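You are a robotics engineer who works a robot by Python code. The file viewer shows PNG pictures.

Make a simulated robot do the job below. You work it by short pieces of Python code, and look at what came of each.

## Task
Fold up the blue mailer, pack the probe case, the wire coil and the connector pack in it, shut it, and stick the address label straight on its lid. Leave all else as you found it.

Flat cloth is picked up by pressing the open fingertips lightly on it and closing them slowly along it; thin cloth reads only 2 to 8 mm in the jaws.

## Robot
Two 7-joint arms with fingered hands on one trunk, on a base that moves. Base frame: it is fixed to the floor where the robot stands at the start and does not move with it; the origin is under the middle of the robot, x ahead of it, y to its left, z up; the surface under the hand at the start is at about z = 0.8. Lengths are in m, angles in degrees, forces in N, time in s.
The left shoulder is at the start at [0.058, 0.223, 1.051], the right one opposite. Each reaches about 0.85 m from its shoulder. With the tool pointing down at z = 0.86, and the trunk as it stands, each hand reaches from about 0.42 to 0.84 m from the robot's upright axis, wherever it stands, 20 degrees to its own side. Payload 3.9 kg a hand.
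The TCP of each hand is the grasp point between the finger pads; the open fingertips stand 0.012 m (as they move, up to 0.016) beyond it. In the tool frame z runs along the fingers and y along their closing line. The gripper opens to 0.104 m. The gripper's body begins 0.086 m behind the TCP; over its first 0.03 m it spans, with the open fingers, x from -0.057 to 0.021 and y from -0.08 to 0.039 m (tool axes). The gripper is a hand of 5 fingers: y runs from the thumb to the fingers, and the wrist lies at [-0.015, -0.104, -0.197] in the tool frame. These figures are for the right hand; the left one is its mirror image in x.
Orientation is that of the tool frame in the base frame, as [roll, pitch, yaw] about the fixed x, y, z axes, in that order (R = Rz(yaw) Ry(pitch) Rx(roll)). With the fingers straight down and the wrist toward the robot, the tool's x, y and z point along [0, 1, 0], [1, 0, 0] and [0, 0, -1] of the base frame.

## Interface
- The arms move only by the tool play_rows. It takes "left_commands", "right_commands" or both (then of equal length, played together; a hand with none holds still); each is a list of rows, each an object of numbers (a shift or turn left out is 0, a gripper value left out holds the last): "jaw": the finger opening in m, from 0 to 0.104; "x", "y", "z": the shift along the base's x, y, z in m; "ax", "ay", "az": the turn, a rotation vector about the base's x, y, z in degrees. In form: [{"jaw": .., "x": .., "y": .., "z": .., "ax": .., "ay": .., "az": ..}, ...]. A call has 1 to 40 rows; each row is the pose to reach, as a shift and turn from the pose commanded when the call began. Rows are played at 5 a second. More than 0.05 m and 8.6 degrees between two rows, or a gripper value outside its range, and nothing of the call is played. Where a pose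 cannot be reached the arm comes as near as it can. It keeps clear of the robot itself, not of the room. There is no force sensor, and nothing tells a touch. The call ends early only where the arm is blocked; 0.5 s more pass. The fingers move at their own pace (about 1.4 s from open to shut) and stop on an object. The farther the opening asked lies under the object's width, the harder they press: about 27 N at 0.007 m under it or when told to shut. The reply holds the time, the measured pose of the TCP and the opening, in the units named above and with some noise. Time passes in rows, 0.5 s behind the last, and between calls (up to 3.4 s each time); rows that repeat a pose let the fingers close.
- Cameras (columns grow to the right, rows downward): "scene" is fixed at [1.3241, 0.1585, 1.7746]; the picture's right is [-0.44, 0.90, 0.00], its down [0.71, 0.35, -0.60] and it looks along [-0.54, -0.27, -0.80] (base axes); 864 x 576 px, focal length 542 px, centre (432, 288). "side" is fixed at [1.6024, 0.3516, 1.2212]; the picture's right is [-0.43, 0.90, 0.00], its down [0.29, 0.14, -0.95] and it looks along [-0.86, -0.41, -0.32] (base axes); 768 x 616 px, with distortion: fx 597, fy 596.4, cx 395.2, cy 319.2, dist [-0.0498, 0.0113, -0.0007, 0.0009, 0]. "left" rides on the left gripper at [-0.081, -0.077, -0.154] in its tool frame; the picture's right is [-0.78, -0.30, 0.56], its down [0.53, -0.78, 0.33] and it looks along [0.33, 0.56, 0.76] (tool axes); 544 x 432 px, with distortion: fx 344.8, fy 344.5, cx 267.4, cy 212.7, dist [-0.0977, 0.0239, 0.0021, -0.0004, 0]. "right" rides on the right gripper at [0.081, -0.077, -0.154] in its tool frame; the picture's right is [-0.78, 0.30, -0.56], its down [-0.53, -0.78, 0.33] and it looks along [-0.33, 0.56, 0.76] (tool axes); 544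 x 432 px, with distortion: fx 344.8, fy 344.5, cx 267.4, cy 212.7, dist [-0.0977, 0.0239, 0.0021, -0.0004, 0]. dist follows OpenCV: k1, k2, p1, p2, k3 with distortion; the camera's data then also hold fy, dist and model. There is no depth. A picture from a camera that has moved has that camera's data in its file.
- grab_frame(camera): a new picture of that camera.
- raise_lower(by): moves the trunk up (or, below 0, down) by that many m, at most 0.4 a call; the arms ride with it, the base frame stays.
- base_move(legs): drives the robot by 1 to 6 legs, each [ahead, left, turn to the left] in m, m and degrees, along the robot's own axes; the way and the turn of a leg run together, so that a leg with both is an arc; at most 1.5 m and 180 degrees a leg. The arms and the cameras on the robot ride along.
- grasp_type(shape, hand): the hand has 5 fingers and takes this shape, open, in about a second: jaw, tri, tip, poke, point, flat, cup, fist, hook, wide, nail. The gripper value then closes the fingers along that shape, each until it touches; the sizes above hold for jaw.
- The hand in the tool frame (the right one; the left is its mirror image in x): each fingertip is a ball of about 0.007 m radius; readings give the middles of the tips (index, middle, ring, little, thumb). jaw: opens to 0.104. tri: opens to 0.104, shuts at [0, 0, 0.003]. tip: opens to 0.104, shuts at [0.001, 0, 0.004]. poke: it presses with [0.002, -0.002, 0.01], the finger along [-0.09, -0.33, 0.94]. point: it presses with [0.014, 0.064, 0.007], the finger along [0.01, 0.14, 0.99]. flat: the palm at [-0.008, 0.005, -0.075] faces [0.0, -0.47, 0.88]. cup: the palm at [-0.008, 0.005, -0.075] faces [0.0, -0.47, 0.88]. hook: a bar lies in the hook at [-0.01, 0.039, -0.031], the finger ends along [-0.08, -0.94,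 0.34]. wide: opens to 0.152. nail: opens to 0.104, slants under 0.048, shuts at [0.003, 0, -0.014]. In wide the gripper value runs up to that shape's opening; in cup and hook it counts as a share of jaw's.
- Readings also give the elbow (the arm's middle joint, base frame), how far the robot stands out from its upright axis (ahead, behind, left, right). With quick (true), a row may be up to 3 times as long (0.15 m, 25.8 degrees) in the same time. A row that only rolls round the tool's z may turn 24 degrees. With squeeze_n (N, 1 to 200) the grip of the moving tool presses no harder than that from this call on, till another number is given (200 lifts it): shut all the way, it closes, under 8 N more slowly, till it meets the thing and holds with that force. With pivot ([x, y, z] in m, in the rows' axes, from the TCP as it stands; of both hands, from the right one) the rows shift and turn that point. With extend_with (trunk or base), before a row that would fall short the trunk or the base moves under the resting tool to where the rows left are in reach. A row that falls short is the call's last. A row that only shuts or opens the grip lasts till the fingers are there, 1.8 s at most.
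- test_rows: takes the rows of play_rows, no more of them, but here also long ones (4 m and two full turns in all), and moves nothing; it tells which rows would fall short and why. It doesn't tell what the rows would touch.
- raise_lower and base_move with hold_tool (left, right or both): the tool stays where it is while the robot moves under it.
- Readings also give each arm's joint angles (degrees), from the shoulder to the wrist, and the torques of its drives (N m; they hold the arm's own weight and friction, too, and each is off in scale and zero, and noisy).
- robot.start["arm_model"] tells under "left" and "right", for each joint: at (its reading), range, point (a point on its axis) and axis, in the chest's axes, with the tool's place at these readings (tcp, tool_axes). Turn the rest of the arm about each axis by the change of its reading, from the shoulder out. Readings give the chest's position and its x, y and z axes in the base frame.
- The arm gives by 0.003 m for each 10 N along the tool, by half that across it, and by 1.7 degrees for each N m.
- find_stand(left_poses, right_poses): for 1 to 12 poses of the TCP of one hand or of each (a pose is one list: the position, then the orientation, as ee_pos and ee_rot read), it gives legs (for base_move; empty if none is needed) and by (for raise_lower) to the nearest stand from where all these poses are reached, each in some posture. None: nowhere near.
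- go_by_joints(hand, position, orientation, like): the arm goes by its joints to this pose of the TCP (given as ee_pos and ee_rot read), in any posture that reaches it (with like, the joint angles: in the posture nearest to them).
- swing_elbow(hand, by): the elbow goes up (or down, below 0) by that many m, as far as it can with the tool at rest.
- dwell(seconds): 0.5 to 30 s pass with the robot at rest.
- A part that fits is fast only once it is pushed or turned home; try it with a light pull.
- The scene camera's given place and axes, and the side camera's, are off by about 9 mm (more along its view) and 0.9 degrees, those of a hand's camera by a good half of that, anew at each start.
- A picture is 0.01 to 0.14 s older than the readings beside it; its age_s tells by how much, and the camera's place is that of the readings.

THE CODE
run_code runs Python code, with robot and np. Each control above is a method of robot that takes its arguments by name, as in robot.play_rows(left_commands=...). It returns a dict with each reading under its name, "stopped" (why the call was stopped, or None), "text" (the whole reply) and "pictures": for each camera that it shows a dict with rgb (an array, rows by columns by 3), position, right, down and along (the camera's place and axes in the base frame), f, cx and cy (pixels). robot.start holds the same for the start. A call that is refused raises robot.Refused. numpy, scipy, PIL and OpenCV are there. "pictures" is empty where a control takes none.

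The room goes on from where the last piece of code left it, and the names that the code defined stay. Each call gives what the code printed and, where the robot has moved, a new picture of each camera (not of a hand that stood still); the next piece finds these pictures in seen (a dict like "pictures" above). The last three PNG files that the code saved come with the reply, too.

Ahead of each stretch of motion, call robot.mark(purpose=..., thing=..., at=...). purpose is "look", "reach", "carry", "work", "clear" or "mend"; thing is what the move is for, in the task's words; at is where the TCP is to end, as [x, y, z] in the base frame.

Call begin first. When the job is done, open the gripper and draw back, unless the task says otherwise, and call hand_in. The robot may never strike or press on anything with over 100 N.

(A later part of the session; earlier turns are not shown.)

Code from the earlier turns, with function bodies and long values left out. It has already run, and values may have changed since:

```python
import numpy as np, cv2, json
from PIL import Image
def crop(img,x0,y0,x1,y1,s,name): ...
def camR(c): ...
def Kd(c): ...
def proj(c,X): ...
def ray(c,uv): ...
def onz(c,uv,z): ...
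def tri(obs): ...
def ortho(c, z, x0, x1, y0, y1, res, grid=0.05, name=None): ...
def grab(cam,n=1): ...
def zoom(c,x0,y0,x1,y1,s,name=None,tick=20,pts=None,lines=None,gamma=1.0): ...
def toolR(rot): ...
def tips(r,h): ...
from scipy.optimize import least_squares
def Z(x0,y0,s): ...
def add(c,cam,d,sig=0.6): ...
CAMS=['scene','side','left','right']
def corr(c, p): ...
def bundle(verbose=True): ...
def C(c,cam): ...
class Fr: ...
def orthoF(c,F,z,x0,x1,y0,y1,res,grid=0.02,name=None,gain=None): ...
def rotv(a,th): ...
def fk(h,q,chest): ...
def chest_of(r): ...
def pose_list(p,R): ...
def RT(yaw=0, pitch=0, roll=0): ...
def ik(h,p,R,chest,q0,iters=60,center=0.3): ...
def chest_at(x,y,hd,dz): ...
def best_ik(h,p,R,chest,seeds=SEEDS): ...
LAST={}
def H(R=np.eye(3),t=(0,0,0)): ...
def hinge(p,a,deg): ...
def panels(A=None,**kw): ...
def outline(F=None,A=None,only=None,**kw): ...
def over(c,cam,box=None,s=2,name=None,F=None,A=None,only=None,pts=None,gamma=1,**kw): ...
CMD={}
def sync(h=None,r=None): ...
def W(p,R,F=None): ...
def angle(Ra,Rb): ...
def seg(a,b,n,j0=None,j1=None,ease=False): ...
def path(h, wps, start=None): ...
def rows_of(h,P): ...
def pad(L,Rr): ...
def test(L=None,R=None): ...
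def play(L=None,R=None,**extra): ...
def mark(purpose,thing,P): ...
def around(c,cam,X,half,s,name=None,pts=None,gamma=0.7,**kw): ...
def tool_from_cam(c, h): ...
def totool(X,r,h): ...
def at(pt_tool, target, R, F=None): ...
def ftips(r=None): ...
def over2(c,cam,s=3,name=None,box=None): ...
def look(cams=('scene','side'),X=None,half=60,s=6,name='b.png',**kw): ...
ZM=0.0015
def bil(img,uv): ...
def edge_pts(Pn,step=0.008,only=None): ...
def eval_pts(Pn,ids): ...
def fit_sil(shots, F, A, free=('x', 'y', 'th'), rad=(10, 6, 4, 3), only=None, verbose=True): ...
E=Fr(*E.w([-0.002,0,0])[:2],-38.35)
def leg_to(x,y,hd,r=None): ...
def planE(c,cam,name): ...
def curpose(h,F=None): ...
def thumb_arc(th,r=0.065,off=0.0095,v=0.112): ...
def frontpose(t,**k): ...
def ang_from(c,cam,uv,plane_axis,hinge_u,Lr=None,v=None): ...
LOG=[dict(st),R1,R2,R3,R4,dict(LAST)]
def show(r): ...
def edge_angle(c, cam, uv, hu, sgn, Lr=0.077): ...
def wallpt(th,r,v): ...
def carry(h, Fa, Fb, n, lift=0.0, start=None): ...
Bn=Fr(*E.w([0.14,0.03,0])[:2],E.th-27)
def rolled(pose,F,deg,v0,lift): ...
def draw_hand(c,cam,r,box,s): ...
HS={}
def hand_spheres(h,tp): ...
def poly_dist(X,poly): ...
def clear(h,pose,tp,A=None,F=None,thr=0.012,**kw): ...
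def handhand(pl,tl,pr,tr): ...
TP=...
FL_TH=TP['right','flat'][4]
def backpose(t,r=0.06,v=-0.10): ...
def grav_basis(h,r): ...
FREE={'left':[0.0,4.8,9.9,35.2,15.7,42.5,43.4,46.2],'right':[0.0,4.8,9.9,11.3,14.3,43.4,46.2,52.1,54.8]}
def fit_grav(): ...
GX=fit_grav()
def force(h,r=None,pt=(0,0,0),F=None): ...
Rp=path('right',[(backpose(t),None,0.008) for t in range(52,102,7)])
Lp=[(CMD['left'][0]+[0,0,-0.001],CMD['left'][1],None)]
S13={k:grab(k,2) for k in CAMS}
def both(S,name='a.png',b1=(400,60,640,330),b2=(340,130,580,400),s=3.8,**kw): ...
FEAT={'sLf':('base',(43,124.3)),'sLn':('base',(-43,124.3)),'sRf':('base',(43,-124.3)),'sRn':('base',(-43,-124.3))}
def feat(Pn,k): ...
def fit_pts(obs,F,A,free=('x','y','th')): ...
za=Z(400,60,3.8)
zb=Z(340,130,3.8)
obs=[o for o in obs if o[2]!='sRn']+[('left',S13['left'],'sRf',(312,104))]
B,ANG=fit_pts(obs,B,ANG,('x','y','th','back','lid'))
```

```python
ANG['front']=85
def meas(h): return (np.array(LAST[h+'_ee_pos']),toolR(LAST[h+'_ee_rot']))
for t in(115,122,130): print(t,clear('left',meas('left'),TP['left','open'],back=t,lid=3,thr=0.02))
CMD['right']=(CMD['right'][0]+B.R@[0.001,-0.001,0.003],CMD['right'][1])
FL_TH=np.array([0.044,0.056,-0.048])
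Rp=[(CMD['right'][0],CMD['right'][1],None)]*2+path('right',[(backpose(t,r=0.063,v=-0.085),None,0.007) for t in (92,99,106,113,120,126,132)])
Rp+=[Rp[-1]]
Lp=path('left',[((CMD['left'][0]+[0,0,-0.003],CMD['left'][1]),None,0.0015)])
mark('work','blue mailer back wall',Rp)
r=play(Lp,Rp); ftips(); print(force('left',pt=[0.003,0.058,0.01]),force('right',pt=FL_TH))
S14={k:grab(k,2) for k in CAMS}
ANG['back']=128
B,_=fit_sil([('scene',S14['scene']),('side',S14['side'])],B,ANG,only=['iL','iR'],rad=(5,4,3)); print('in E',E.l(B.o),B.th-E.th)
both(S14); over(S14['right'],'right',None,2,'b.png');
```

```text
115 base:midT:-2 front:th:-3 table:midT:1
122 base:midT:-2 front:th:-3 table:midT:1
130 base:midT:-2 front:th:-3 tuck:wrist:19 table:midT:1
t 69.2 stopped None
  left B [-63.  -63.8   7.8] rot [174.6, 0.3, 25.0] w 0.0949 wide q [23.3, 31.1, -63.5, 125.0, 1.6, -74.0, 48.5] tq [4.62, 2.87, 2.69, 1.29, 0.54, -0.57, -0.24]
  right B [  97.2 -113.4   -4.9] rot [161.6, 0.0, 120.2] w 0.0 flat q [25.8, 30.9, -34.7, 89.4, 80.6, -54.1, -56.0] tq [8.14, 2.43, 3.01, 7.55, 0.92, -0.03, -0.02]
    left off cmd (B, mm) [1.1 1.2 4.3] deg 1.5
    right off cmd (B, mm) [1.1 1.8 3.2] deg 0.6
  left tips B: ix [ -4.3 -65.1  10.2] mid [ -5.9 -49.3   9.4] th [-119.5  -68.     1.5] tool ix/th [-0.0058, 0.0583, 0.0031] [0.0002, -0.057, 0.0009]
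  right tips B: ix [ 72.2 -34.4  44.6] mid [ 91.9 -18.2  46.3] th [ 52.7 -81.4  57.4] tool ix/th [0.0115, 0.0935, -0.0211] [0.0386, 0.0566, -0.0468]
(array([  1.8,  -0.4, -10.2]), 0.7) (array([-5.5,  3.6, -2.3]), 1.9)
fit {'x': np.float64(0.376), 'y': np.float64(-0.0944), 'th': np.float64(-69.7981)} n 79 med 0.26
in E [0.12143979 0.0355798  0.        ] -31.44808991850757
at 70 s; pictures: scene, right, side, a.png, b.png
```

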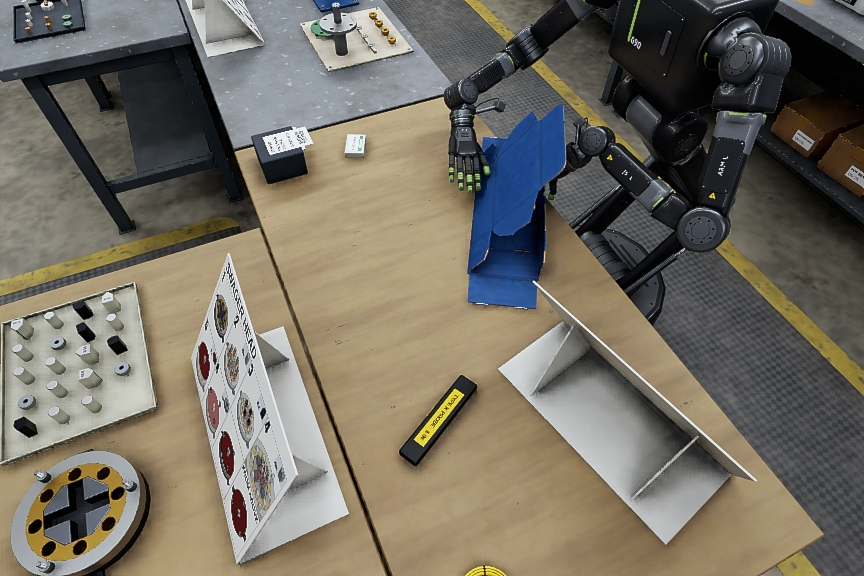

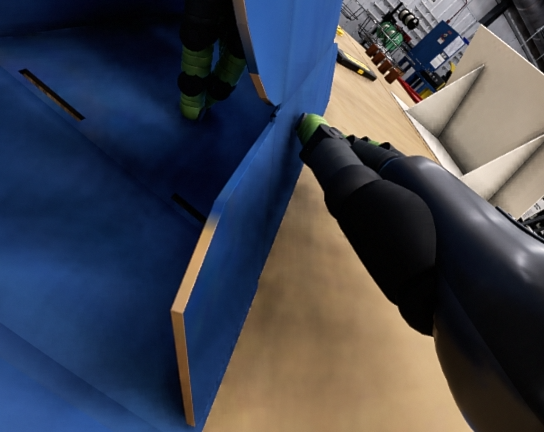

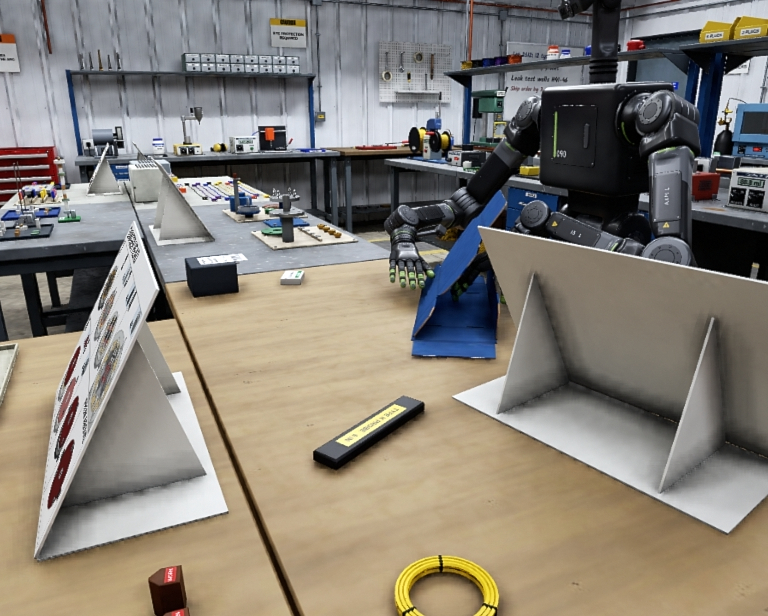

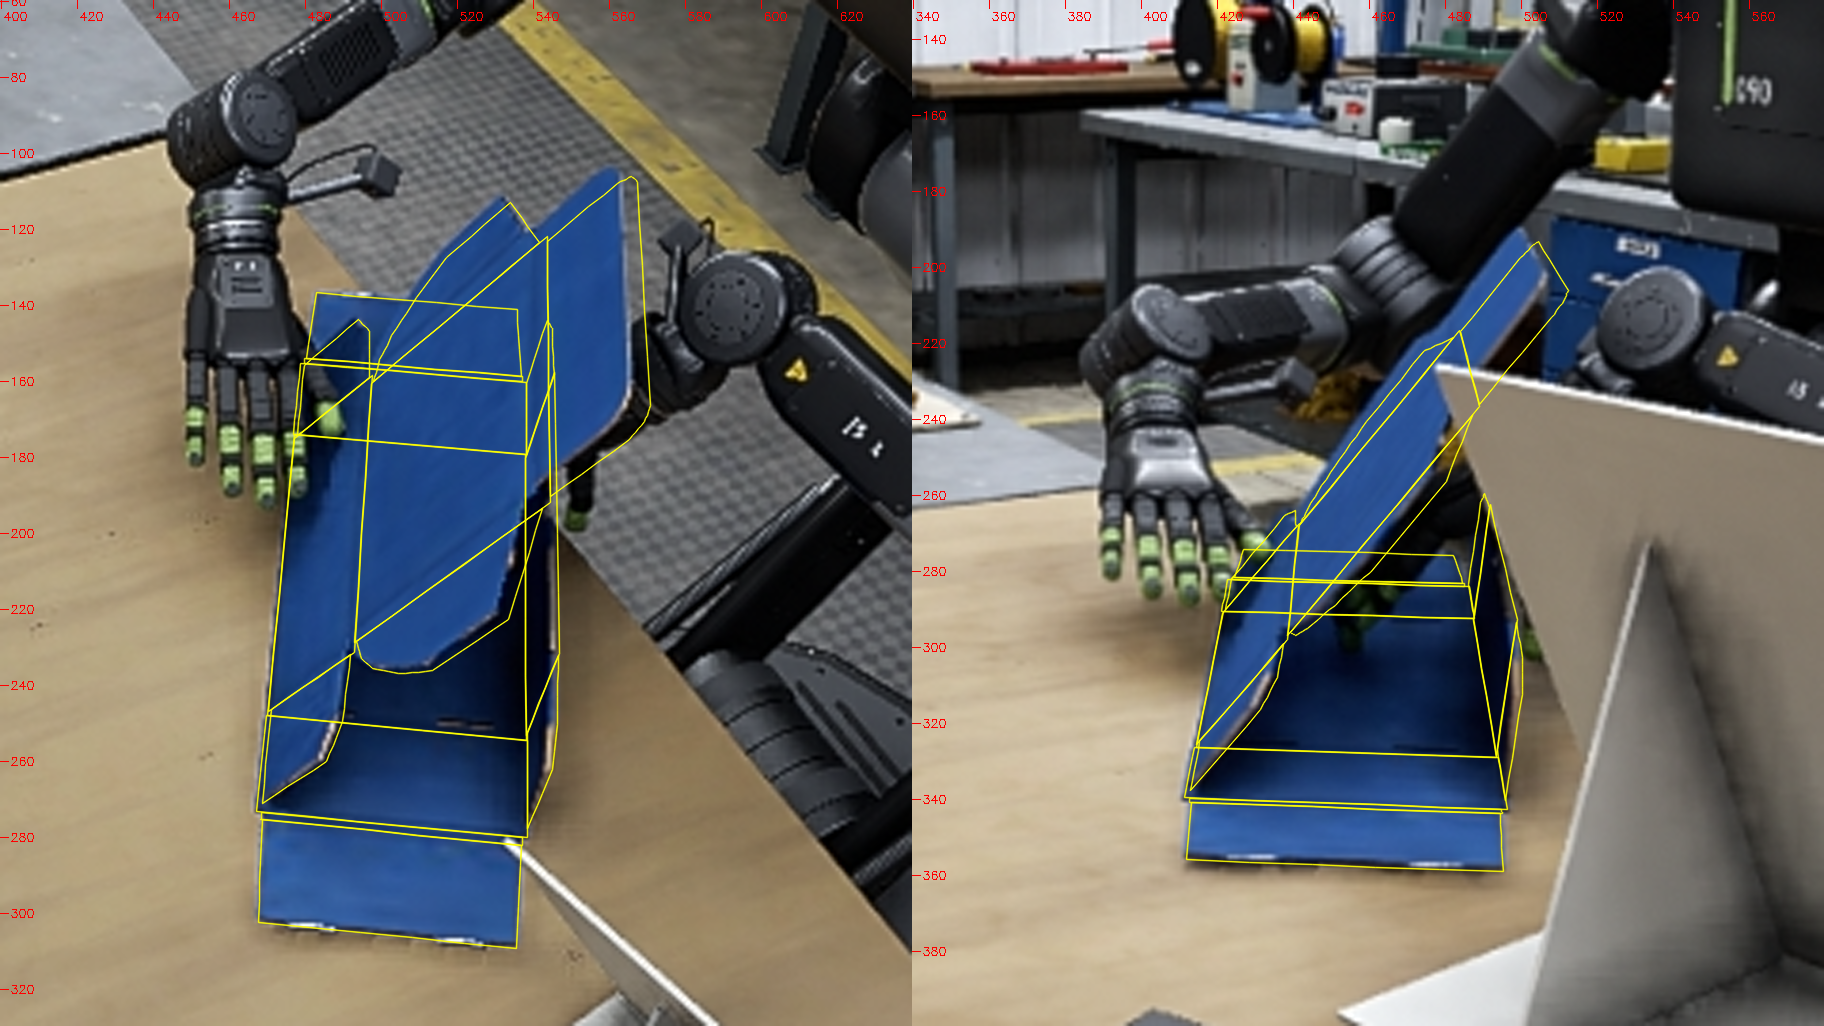

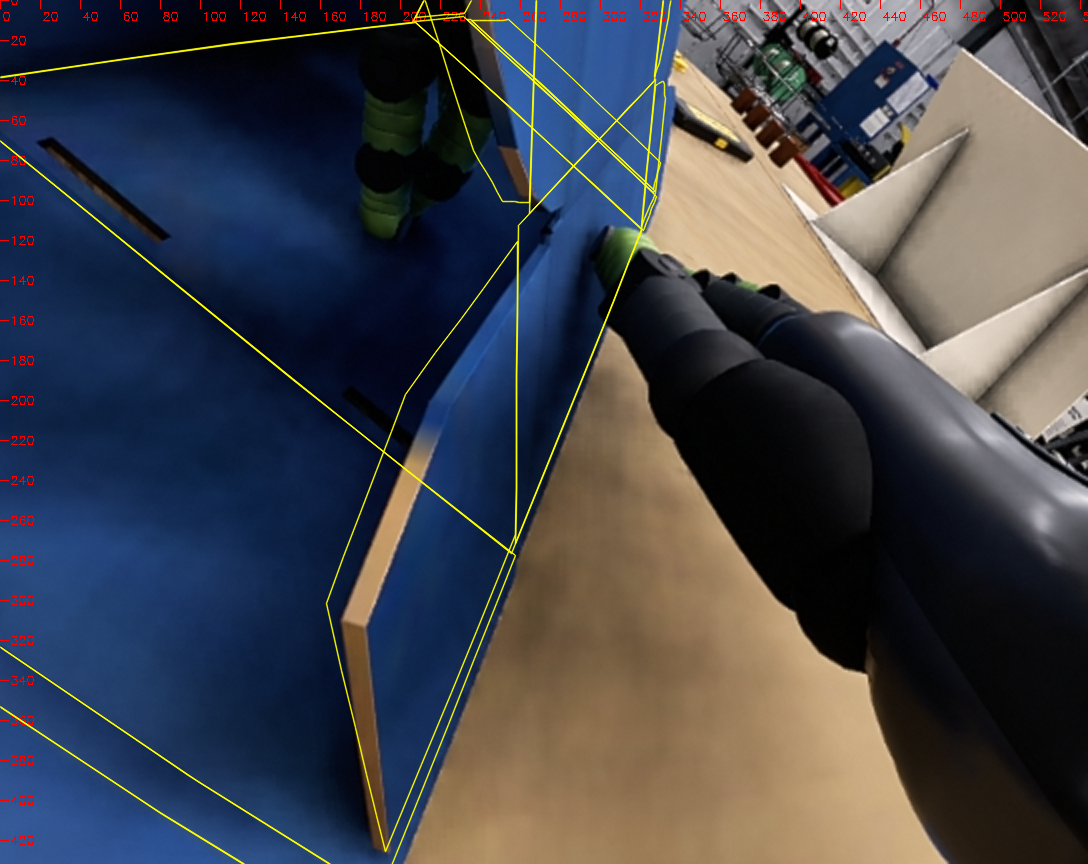

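```python
Rp=path('right',[(backpose(138,r=0.063,v=-0.083),None,0.004)]); Rp+=[Rp[-1]]
Rp+=path('right',[(backpose(t,r=0.063,v=-0.085),None,0.014) for t in (126,113,100,88,76)]+[(at(FL_TH,[0.125,-0.15,0.07],RT(98,30)),None,0.03),(at(FL_TH,[0.11,-0.23,0.085],RT(98,40)),None,0.03)],start=Rp[-1][:2])
pl,Rl=meas('left'); pl=B.l(pl)
Lp=[(CMD['left'][0],CMD['left'][1],None)]*9+path('left',[((CMD['left'][0]+[0,0,0.016],CMD['left'][1]),0.104,0.01),(W([-0.077,0.05,0.022],RT(0,3)),None,0.03),(W([-0.077,0.055,0.012],RT(0,3)),None,0.01),(W([-0.077,0.055,0.004],RT(0,3)),None,0.004)])
print(len(Lp),len(Rp))
r=test(Lp,Rp)
if r['text'].startswith('every row'):
    mark('work','blue mailer back wall',Rp)
    r=play(Lp,Rp); ftips(); print(force('left',pt=[0.003,0.058,0.01]))
    r=robot.grasp_type(shape='poke',hand='right'); show(r); print(r['right_fingertips'])
    S15={k:grab(k,2) for k in CAMS}; R15=dict(LAST)
    ANG['back']=86; ANG['front']=80
    B,_=fit_sil([('scene',S15['scene']),('side',S15['side'])],B,ANG,only=['iL','iR'],rad=(5,4,3)); print('in E',E.l(B.o),B.th-E.th)
    both(S15); Image.fromarray(np.hstack([draw_hand(S15['scene'],'scene',R15,(390,70,510,190),6),zoom(S15['scene'],390,70,510,190,6,gamma=0.7)])).save('b.png')
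```

```text
19 15
test 19 rows: every row is in reach
left fingertips at the last pose, as now bent (base frame): [[0.416, -0.059, 0.804], [0.432, -0.053, 0.803], [0.448, -0.048, 0.807], [0.461, -0.038, 0.824], [0.382, 0.049, 0.799]]
right fingertips at the last pose, as now bent (base frame): [[0.256, -0.283, 0.886], [0.275, -0.298, 0.892], [0.277, -0.321, 0.891], [0.265, -0.353, 0.885], [0.203, -0.28, 0.882]]
t 74.6 stopped None
  left B [-76.1  55.5  10.4] rot [176.4, 0.1, 20.3] w 0.0984 wide q [25.9, 50.6, -55.2, 122.1, 23.6, -55.6, 36.9] tq [3.62, 5.85, 2.48, 0.01, 0.08, -0.18, -0.28]
  right B [ 155.3 -234.3   11. ] rot [140.0, 0.2, 118.2] w 0.0 flat q [12.7, 34.4, -9.5, 76.4, 114.2, -68.0, -92.6] tq [7.93, 9.13, 4.47, 6.29, 1.13, 0.12, 0.05]
    left off cmd (B, mm) [0.9 0.5 6.4] deg 0.6
    right off cmd (B, mm) [ 0.1  1.5 -1.2] deg 0.2
  left tips B: ix [-17.8  49.8  11. ] mid [-16.3  66.8   9.7] th [-137.3   55.7    5.5] tool ix/th [-0.0058, 0.0583, 0.0031] [0.0004, -0.0613, 0.0011]
  right tips B: ix [ 136.  -178.2   87.4] mid [ 155.9 -164.3   93.6] th [ 113.1 -226.6   83.8] tool ix/th [0.0111, 0.0938, -0.0211] [0.0405, 0.0572, -0.0472]
(array([  9. ,  -1.6, -16.1]), 1.3)
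t 75.5 stopped None
  left B [-76.5  55.6  10.2] rot [176.6, 0.0, 20.4] w 0.1036 wide q [26.0, 50.6, -55.2, 122.1, 23.7, -55.8, 36.8] tq [4.71, 4.88, 2.37, -0.37, 0.19, -0.26, -0.41]
  right B [ 155.1 -234.4   10.9] rot [140.0, 0.2, 118.2] w 0.0 poke q [12.7, 34.4, -9.5, 76.4, 114.2, -68.0, -92.6] tq [7.97, 10.23, 4.75, 6.23, 1.08, 0.11, 0.04]
[[0.001, 0.0074, 0.0052], [-0.0094, -0.0044, -0.042], [-0.025, -0.0077, -0.053], [-0.0382, -0.009, -0.0569], [0.011, 0.0007, -0.0386]]
fit {'x': np.float64(0.376), 'y': np.float64(-0.0948), 'th': np.float64(-69.2913)} n 103 med 0.23
in E [0.12160236 0.03526848 0.        ] -30.941285353300167
at 75 s; pictures: scene, right, left, side, a.png, b.png
```

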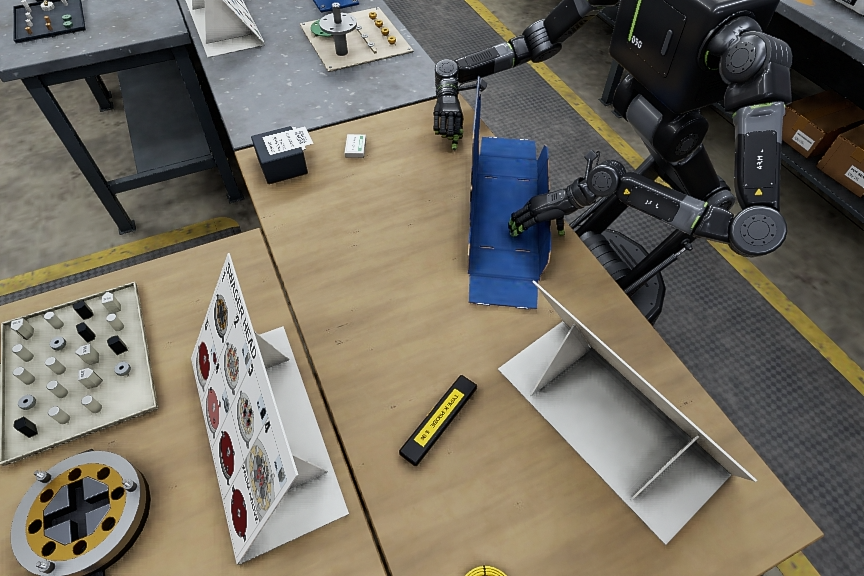

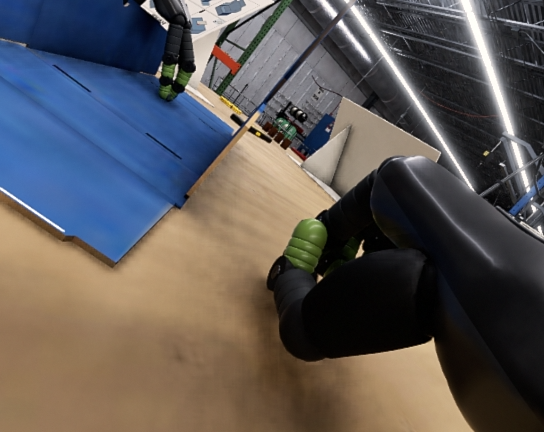

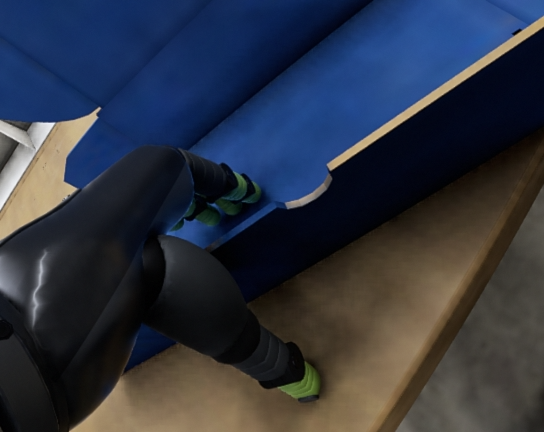

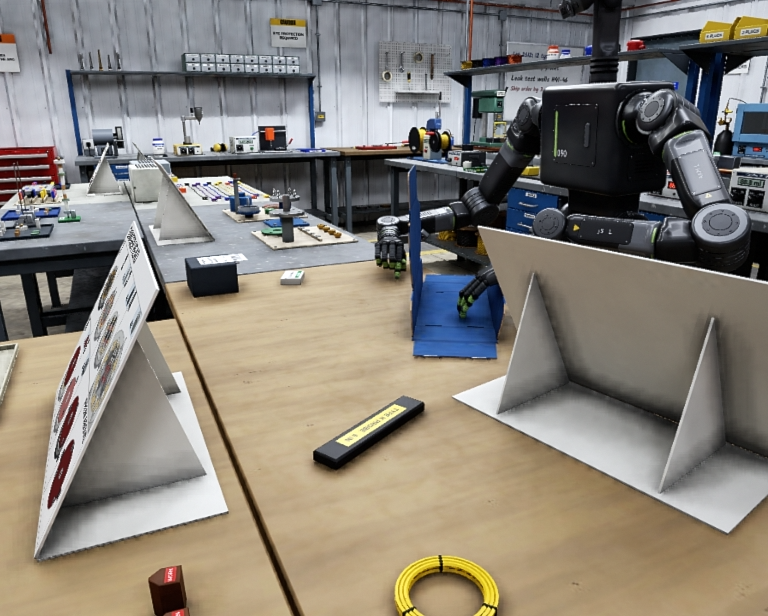

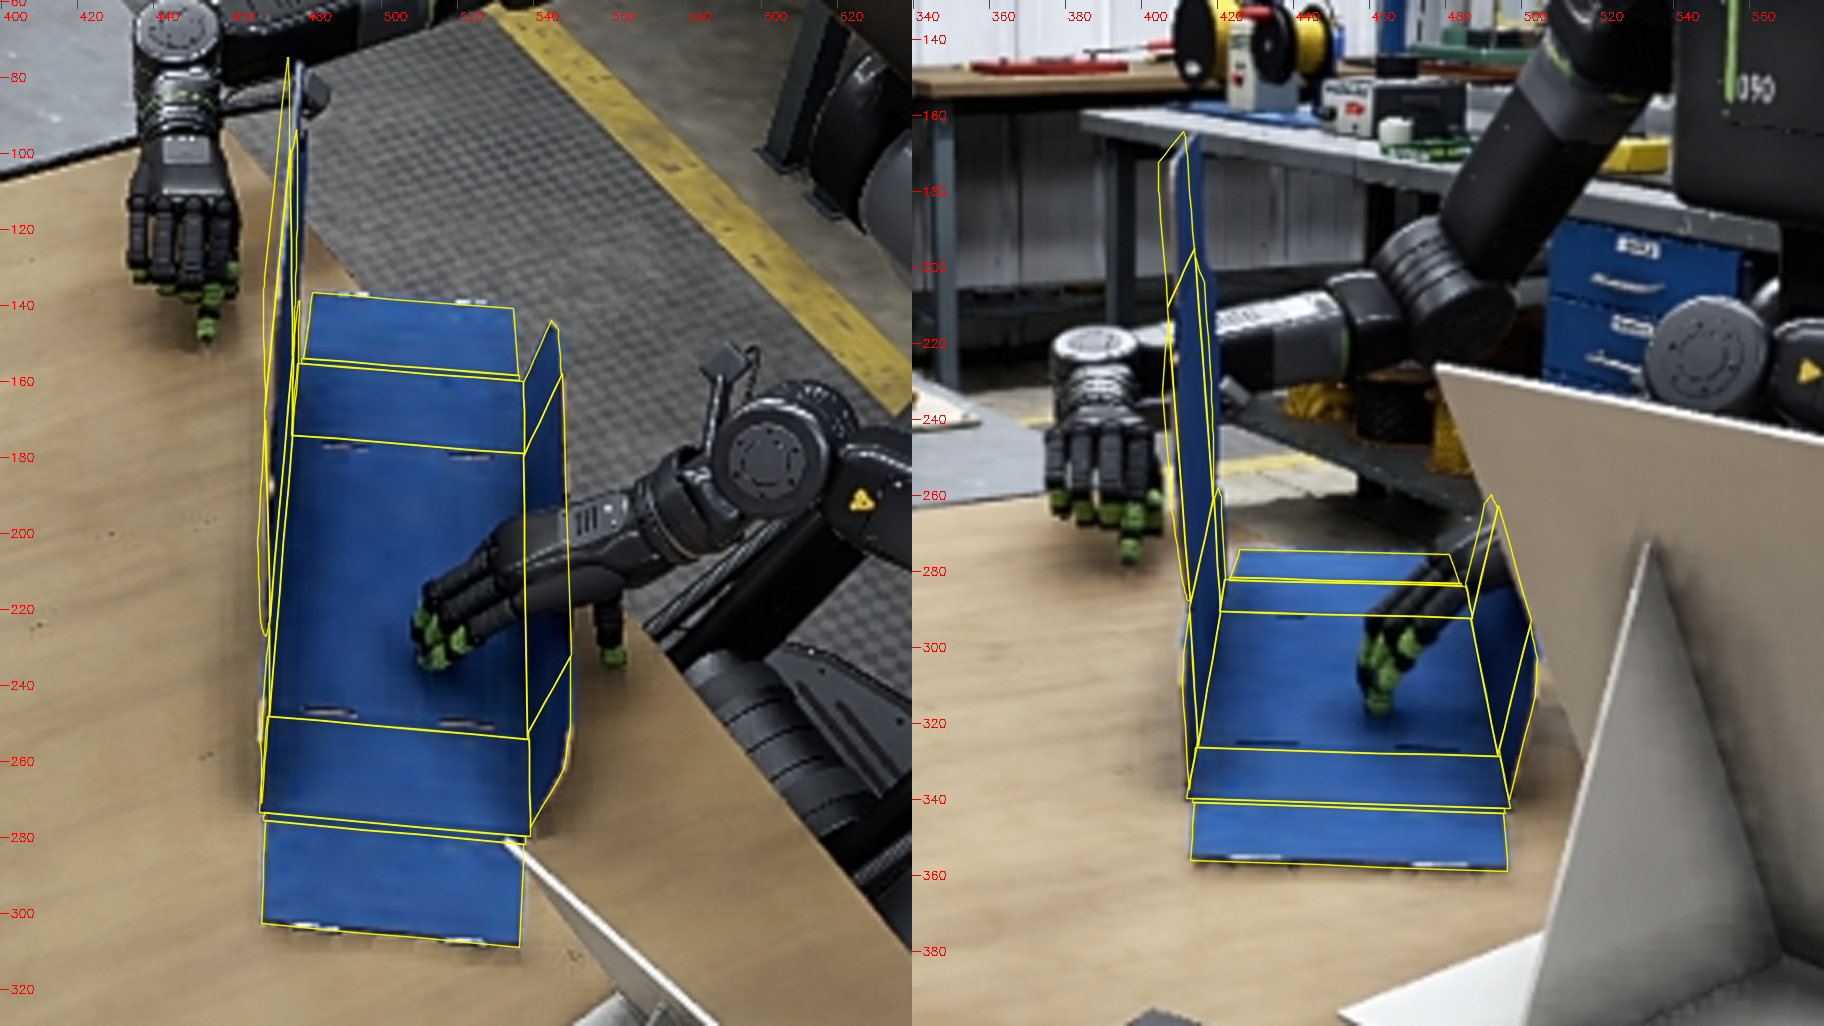

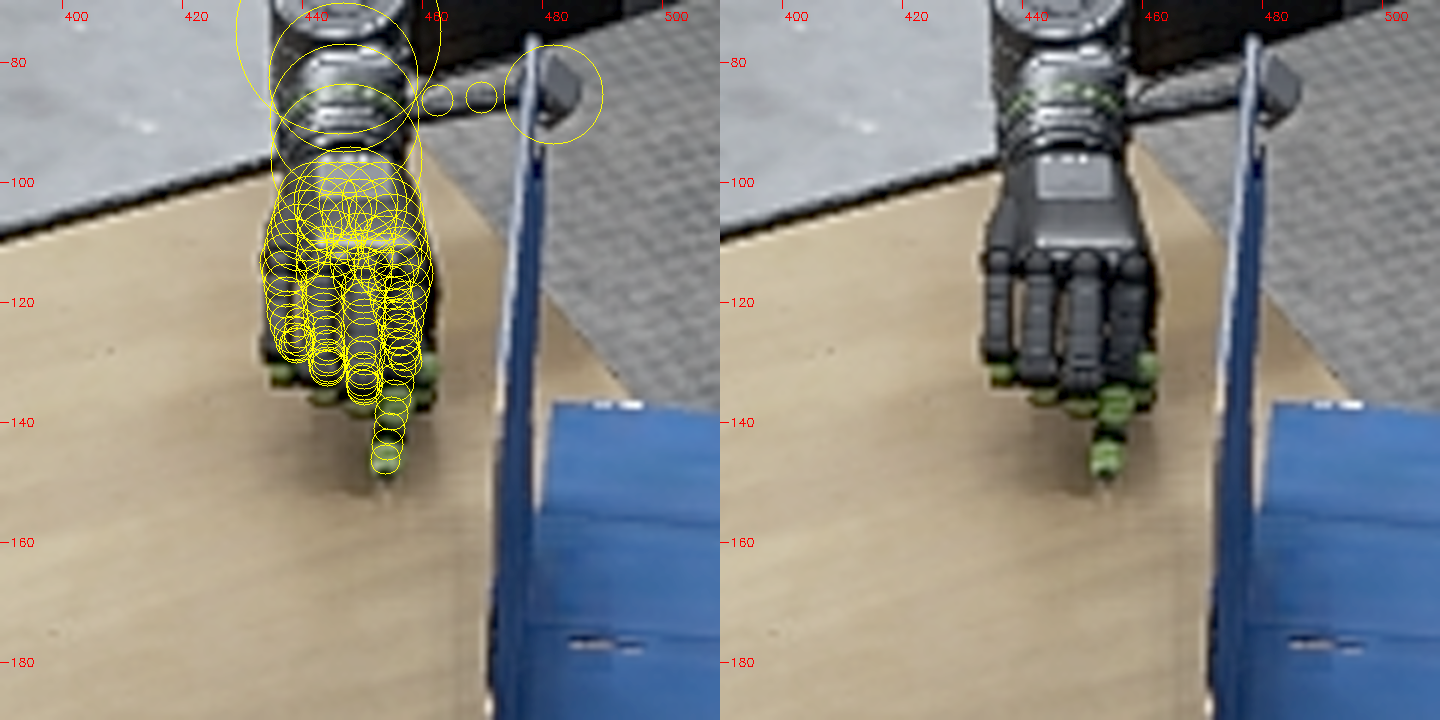

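```python
ANG['back']=87.5; ANG['lid']=0
def xforms(A=None,**kw):
    A=dict(ANG if A is None else A); A.update(kw); M={'base':np.eye(4)}
    M['front']=hinge((-.081,0,ZM),(0,1,0),A['front']); M['back']=hinge((.081,0,ZM),(0,-1,0),A['back'])
    M['lid']=M['back']@hinge((.159,0,ZM),(0,-1,0),A['lid']); M['tuck']=M['lid']@hinge((.318,0,ZM),(0,-1,0),A['tuck'])
    for s,n in((1,'L'),(-1,'R')):
        M['ef'+n]=M['front']@hinge((0,s*.128,ZM),(s,0,0),A['ef'+n]); M['eb'+n]=M['back']@hinge((0,s*.128,ZM),(s,0,0),A['eb'+n])
        M['s'+n]=hinge((0,s*.1315,ZM),(s,0,0),A['s'+n]); M['rim'+n]=M['s'+n]@hinge((0,s*.209,ZM),(s,0,0),A['r'+n]/2)
        M['i'+n]=M['rim'+n]@hinge((0,s*.215,ZM),(s,0,0),A['r'+n]/2); M['w'+n]=M['lid']@hinge((0,s*.120,ZM),(s,0,0),A['w'+n])
    return M
def onp(name,a,b,off=0,**kw):
    # point of a panel (flat coordinates in mm), off mm on its outer side
    return (xforms(**kw)[name]@np.array([a/1000,b/1000,ZM-off/1000,1]))[:3]
TP['right','poke']=np.array(R15['right_fingertips']); TP['left','poke']=TP['right','poke']*[-1,1,1]
for h,m in(('right',1),('left',-1)):
    p,r_,n=hand_spheres(h,TP[h,'poke'])
    ex=np.array([(0.005,-0.04,-0.06),(0.008,-0.03,-0.045),(0.011,-0.018,-0.032),(-0.046,0.022,-0.04),(-0.05,0.01,-0.032)])*[m,1,1]
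    HS[(h,TP[h,'poke'].round(4).tobytes())]=(np.vstack([p,ex]),np.r_[r_,0.013,0.011,0.011,0.01,0.009],n+['th']*3+['lit']*2)
PK=TP['right','poke'][0]
def earpose(h,which,phi,yaw,pitch,r=58,z=45,roll=0):
    s=1 if h=='left' else -1; n='e'+which+('L' if s>0 else 'R'); a=(81+z)*(1 if which=='b' else -1)
    return at(TP[h,'poke'][0],onp(n,a,s*(128+r),9,**{n:phi}),RT(-s*yaw,pitch,-s*roll))
for phi,yaw,pitch in[(-12,95,62),(0,95,62),(30,95,62),(60,98,65),(90,102,68),(110,106,70),(125,110,72)]:
    print('back',phi,clear('right',earpose('right','b',phi,yaw,pitch,z=50),TP['right','poke'],ebR=max(phi,0)))
for phi,yaw,pitch in[(-12,70,55),(0,70,55),(30,70,55),(60,70,58),(90,70,60),(110,70,60),(125,70,60)]:
    p=earpose('right','f',phi,yaw,pitch,z=45)
    print('front',phi,clear('right',p,TP['right','poke'],ebR=85,efR=max(phi,0)),handhand(meas('left'),TP['left','open'],p,TP['right','poke']))
CH=chest_of(LAST)
def reach(h,poses,q=None):
    q=q or LAST[h+'_joint angles']; out=[]
    for p in poses:
        q,e,m,pts=ik(h,p[0]-np.array([0.004,-0.009,-0.002]),p[1],CH,q,30); out.append((round(e*1000),round(m)))
    return out,np.round(q)
print(reach('right',[earpose('right','b',*x,z=50) for x in[(-12,95,62),(60,98,65),(125,110,72)]]+[earpose('right','f',*x) for x in[(-12,70,55),(60,70,58),(125,70,60)]]))
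```

```text
back -12 ebR:ix:10 table:wrist:-3
back 0 ebR:ix:-1 table:wrist:-2
back 30 ebR:ixT:0 table:wrist:-1
back 60 ebR:ixT:0 table:wrist:-12
back 90 ebR:ixT:0 iR:ring_:7 wR:lit:6 table:wrist:-24
back 110 back:lit:-3 lid:lit:8 ebR:lit:-3 iR:ring_:-0 wR:lit:-6 table:wrist:-32
back 125 back:lit:-7 lid:lit:-7 ebR:lit:-5 rimR:ring_:10 iR:cam:1 wR:lit:-8 table:wrist:-40
front -12 efR:mid:7 Lcam-Rmid:169
front 0 efR:ixT:0 Lcam-Rmid:175
front 30 efR:ixT:0 Lcam-Rix:184
front 60 efR:ixT:0 Lcam-Rix:181
front 90 efR:ixT:0 Lcam-Rix:167
front 110 efR:ixT:0 Lix-RixT:148
front 125 efR:ixT:0 ebR:lit:9 Lix-RixT:134
([(0, 38), (0, 34), (0, 28), (0, 22), (0, 26), (0, 24)], array([ -25.,    1.,   -9.,  111.,  108.,  -36., -111.]))
at 75 s; pictures: none, as the robot has not moved
```

```python
def minclear(h,pose,tp,Pn,skip=(),F=None):
    F=F or B; p,r,n=hand_spheres(h,tp); Xw=pose[0]+p@pose[1].T; X=F.l(Xw); best=9
    for nm,poly in Pn.items():
        d=poly_dist(X,poly)-r-0.0015
        for sn,idx in skip:
            if sn==nm: d[idx]=9
        best=min(best,d.min())
    XE=E.l(Xw); d=np.where(XE[:,0]>0,XE[:,2],np.hypot(XE[:,0],np.maximum(XE[:,2],0)))-r
    return min(best,d.min())
import itertools
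for phi in(0,60,95,125):
    Pn={k:v for k,v in panels(ebR=phi).items() if k in('back','lid','wR','ebR','sR','iR','efR')}; res=[]
    for yaw,pitch,roll in itertools.product((80,95,110,125),(30,40,50,58),(-40,-20,0,20,40)):
        p=earpose('right','b',phi,yaw,pitch,r=62,z=50,roll=roll)
        res.append((round(1000*minclear('right',p,TP['right','poke'],Pn,[('ebR',slice(8,12))])),yaw,pitch,roll))
    res.sort(reverse=True); print(phi,res[:14])
```

```text
0 [(19, 125, 50, 40), (17, 125, 40, 40), (17, 110, 50, 40), (17, 110, 40, 40), (16, 110, 30, 40), (16, 95, 40, 40), (16, 95, 30, 40), (15, 125, 30, 40), (15, 95, 50, 40), (15, 80, 30, 40), (14, 125, 50, 20), (13, 80, 40, 40), (12, 125, 40, 20), (12, 110, 50, 20)]
60 [(21, 80, 58, 40), (19, 80, 50, 40), (17, 80, 58, 20), (16, 95, 58, 0), (16, 80, 50, 20), (15, 110, 58, -40), (15, 80, 40, 40), (14, 110, 58, 0), (14, 95, 50, 40), (14, 95, 50, 20), (14, 95, 50, 0), (14, 80, 58, 0), (13, 125, 40, -40), (13, 110, 50, -40)]
95 [(21, 110, 50, -40), (20, 125, 40, -40), (18, 125, 30, -40), (18, 110, 40, -40), (18, 95, 50, -40), (18, 80, 58, 40), (18, 80, 58, 20), (18, 80, 58, 0), (18, 80, 58, -20), (16, 95, 58, -40), (15, 110, 30, -40), (15, 95, 40, -40), (15, 80, 50, -20), (14, 110, 58, -40)]
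125 [(20, 95, 40, -40), (19, 110, 40, -40), (18, 110, 30, -40), (18, 95, 30, -40), (18, 80, 40, -40), (15, 80, 30, -40), (14, 80, 40, -20), (13, 80, 50, -20), (13, 80, 30, -20), (12, 125, 30, -40), (11, 80, 58, -20), (10, 95, 30, -20), (8, 110, 30, -20), (8, 95, 40, -20)]
at 75 s; pictures: none, as the robot has not moved
```

```python
def ear_paths(h,F=None):
    s=1 if h=='left' else -1; pk=TP[h,'poke'][0]
    wb=[]
    for phi in(-14,0,20,40,60,80,100,115,127):
        yaw,pitch,roll=[np.interp(phi,[0,60,127],v) for v in([100,92,88],[48,50,44],[0,-10,-32])]
        wb.append((earpose(h,'b',phi,yaw,pitch,r=58,z=48,roll=roll),phi))
    wf=[(earpose(h,'f',phi,70,52,r=58,z=42),phi) for phi in(-14,0,20,40,60,80,100,115,127)]
    tr=[at(pk,[0.02,s*0.175,0.055],RT(-s*82,47,s*20)),at(pk,[-0.04,s*0.225,0.052],RT(-s*75,50,s*8)),at(pk,[-0.105,s*0.222,0.047],RT(-s*70,52,0))]
    return wb,tr,wf
wb,tr,wf=ear_paths('right')
for p,phi in wb: print('b',phi,clear('right',p,TP['right','poke'],ebR=max(phi,0)))
for p in tr: print('t',clear('right',p,TP['right','poke'],ebR=87))
for p,phi in wf: print('f',phi,clear('right',p,TP['right','poke'],ebR=87,efR=max(phi,0)))
CMD['right']=(CMD['right'][0]+B.R@[0,0.001,-0.001],CMD['right'][1])
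Rp=path('right',[(at(PK,[0.125,-0.205,0.052],RT(99,46)),None,0.025)]+[(p,None,0.015) for p,_ in wb])
Rp+=[Rp[-1]]+path('right',[(p,None,0.03) for p in tr]+[(p,None,0.015) for p,_ in wf],start=Rp[-1][:2])
Rp+=[Rp[-1]]+path('right',[(at(PK,[-0.03,-0.17,0.05],RT(72,52)),None,0.025),(at(PK,[-0.04,-0.25,0.075],RT(80,52)),None,0.035)],start=Rp[-1][:2])
r=test(None,Rp)
```

```text
b -14 
b 0 ebR:ix:-1
b 20 ebR:ixT:0
b 40 ebR:ixT:0
b 60 ebR:ixT:0
b 80 ebR:ixT:0
b 100 ebR:ixT:0
b 115 ebR:ixT:0
b 127 ebR:ixT:0
t 
t 
t 
f -14 efR:mid:6
f 0 efR:mid:-1
f 20 efR:ixT:0
f 40 efR:ixT:0
f 60 efR:ixT:0
f 80 efR:ixT:0
f 100 efR:ixT:0
f 115 efR:ixT:0
f 127 efR:ixT:0 ebR:lit:8
test 54 rows: every row is in reach
right fingertips at the last pose, as now bent (base frame): [[0.127, -0.145, 0.873], [0.087, -0.163, 0.894], [0.079, -0.181, 0.898], [0.077, -0.194, 0.899], [0.088, -0.142, 0.895]]
at 75 s; pictures: scene, side
```

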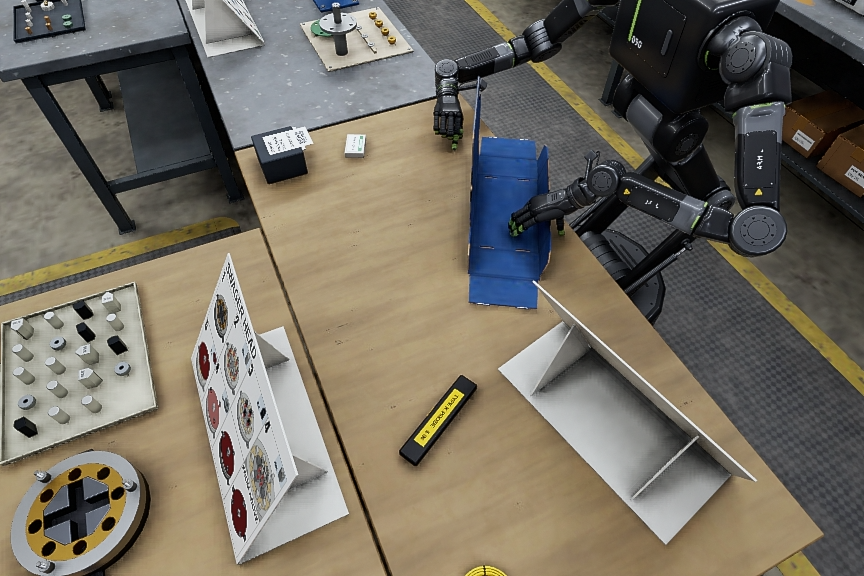

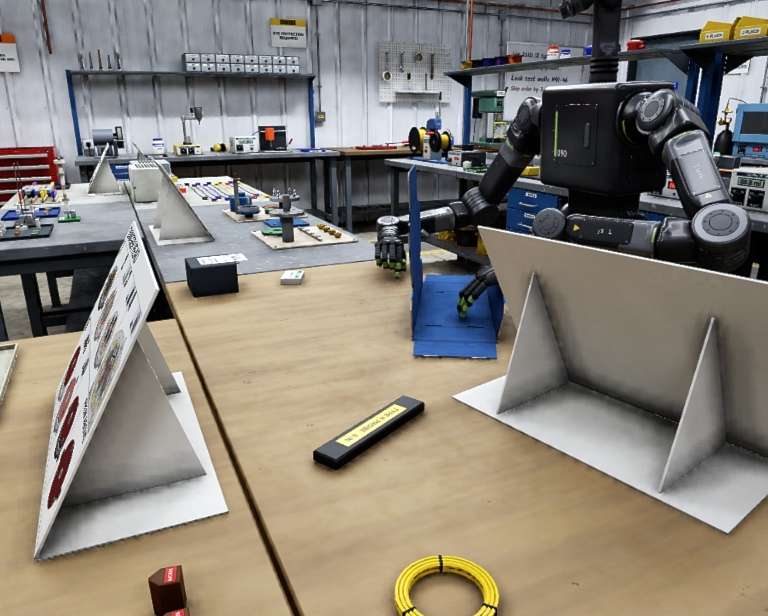

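```python
Ra=path('right',[(at(PK,[0.125,-0.205,0.052],RT(99,46)),None,0.025)]+[(p,None,0.021) for p,_ in wb])
Ra+=[Ra[-1]]+path('right',[(p,None,0.03) for p in tr],start=Ra[-1][:2])
mark('work','blue mailer back right ear',wb[-1][0])
r=play(None,Ra); ftips()
S16={k:grab(k,2) for k in CAMS}
ANG['ebR']=85
B,_=fit_sil([('scene',S16['scene']),('side',S16['side'])],B,ANG,only=['iL','iR'],rad=(5,4,3)); print('in E',E.l(B.o),B.th-E.th)
both(S16); over(S16['left'],'left',None,2,'b.png');
```

```text
t 81.2 stopped None
  left B [-75.6  56.3  10.9] rot [176.6, 0.2, 20.2] w 0.0969 wide q [26.3, 50.4, -55.3, 121.8, 24.1, -55.9, 36.5] tq [3.15, 5.52, 2.17, -0.15, 0.21, -0.4, -0.28]
  right B [-108.1 -228.3   41.1] rot [128.4, 0.0, 90.3] w 0.0 poke q [-47.6, 8.1, -0.5, 123.5, 115.2, -38.8, -116.4] tq [-4.35, 0.46, 0.81, 7.44, 0.76, -0.69, 0.04]
    right off cmd (B, mm) [-1.1  2.2 -3.3] deg 0.6
  left tips B: ix [-17.3  50.   11.3] mid [-15.7  66.8  10.2] th [-134.8   57.1    7. ] tool ix/th [-0.0058, 0.0583, 0.0031] [0.0003, -0.0593, 0.0004]
  right tips B: ix [-108.8 -225.4   39.8] mid [-114.8 -267.8   67.2] th [-125.6 -258.4   64.1] tool ix/th [0.0017, 0.0005, 0.0027] [0.0059, -0.0033, -0.0412]
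fit {'x': np.float64(0.376), 'y': np.float64(-0.0947), 'th': np.float64(-69.306)} n 101 med 0.24
in E [0.12159317 0.03529147 0.        ] -30.955964607757615
at 83 s; pictures: scene, right, left, side, a.png, b.png
```

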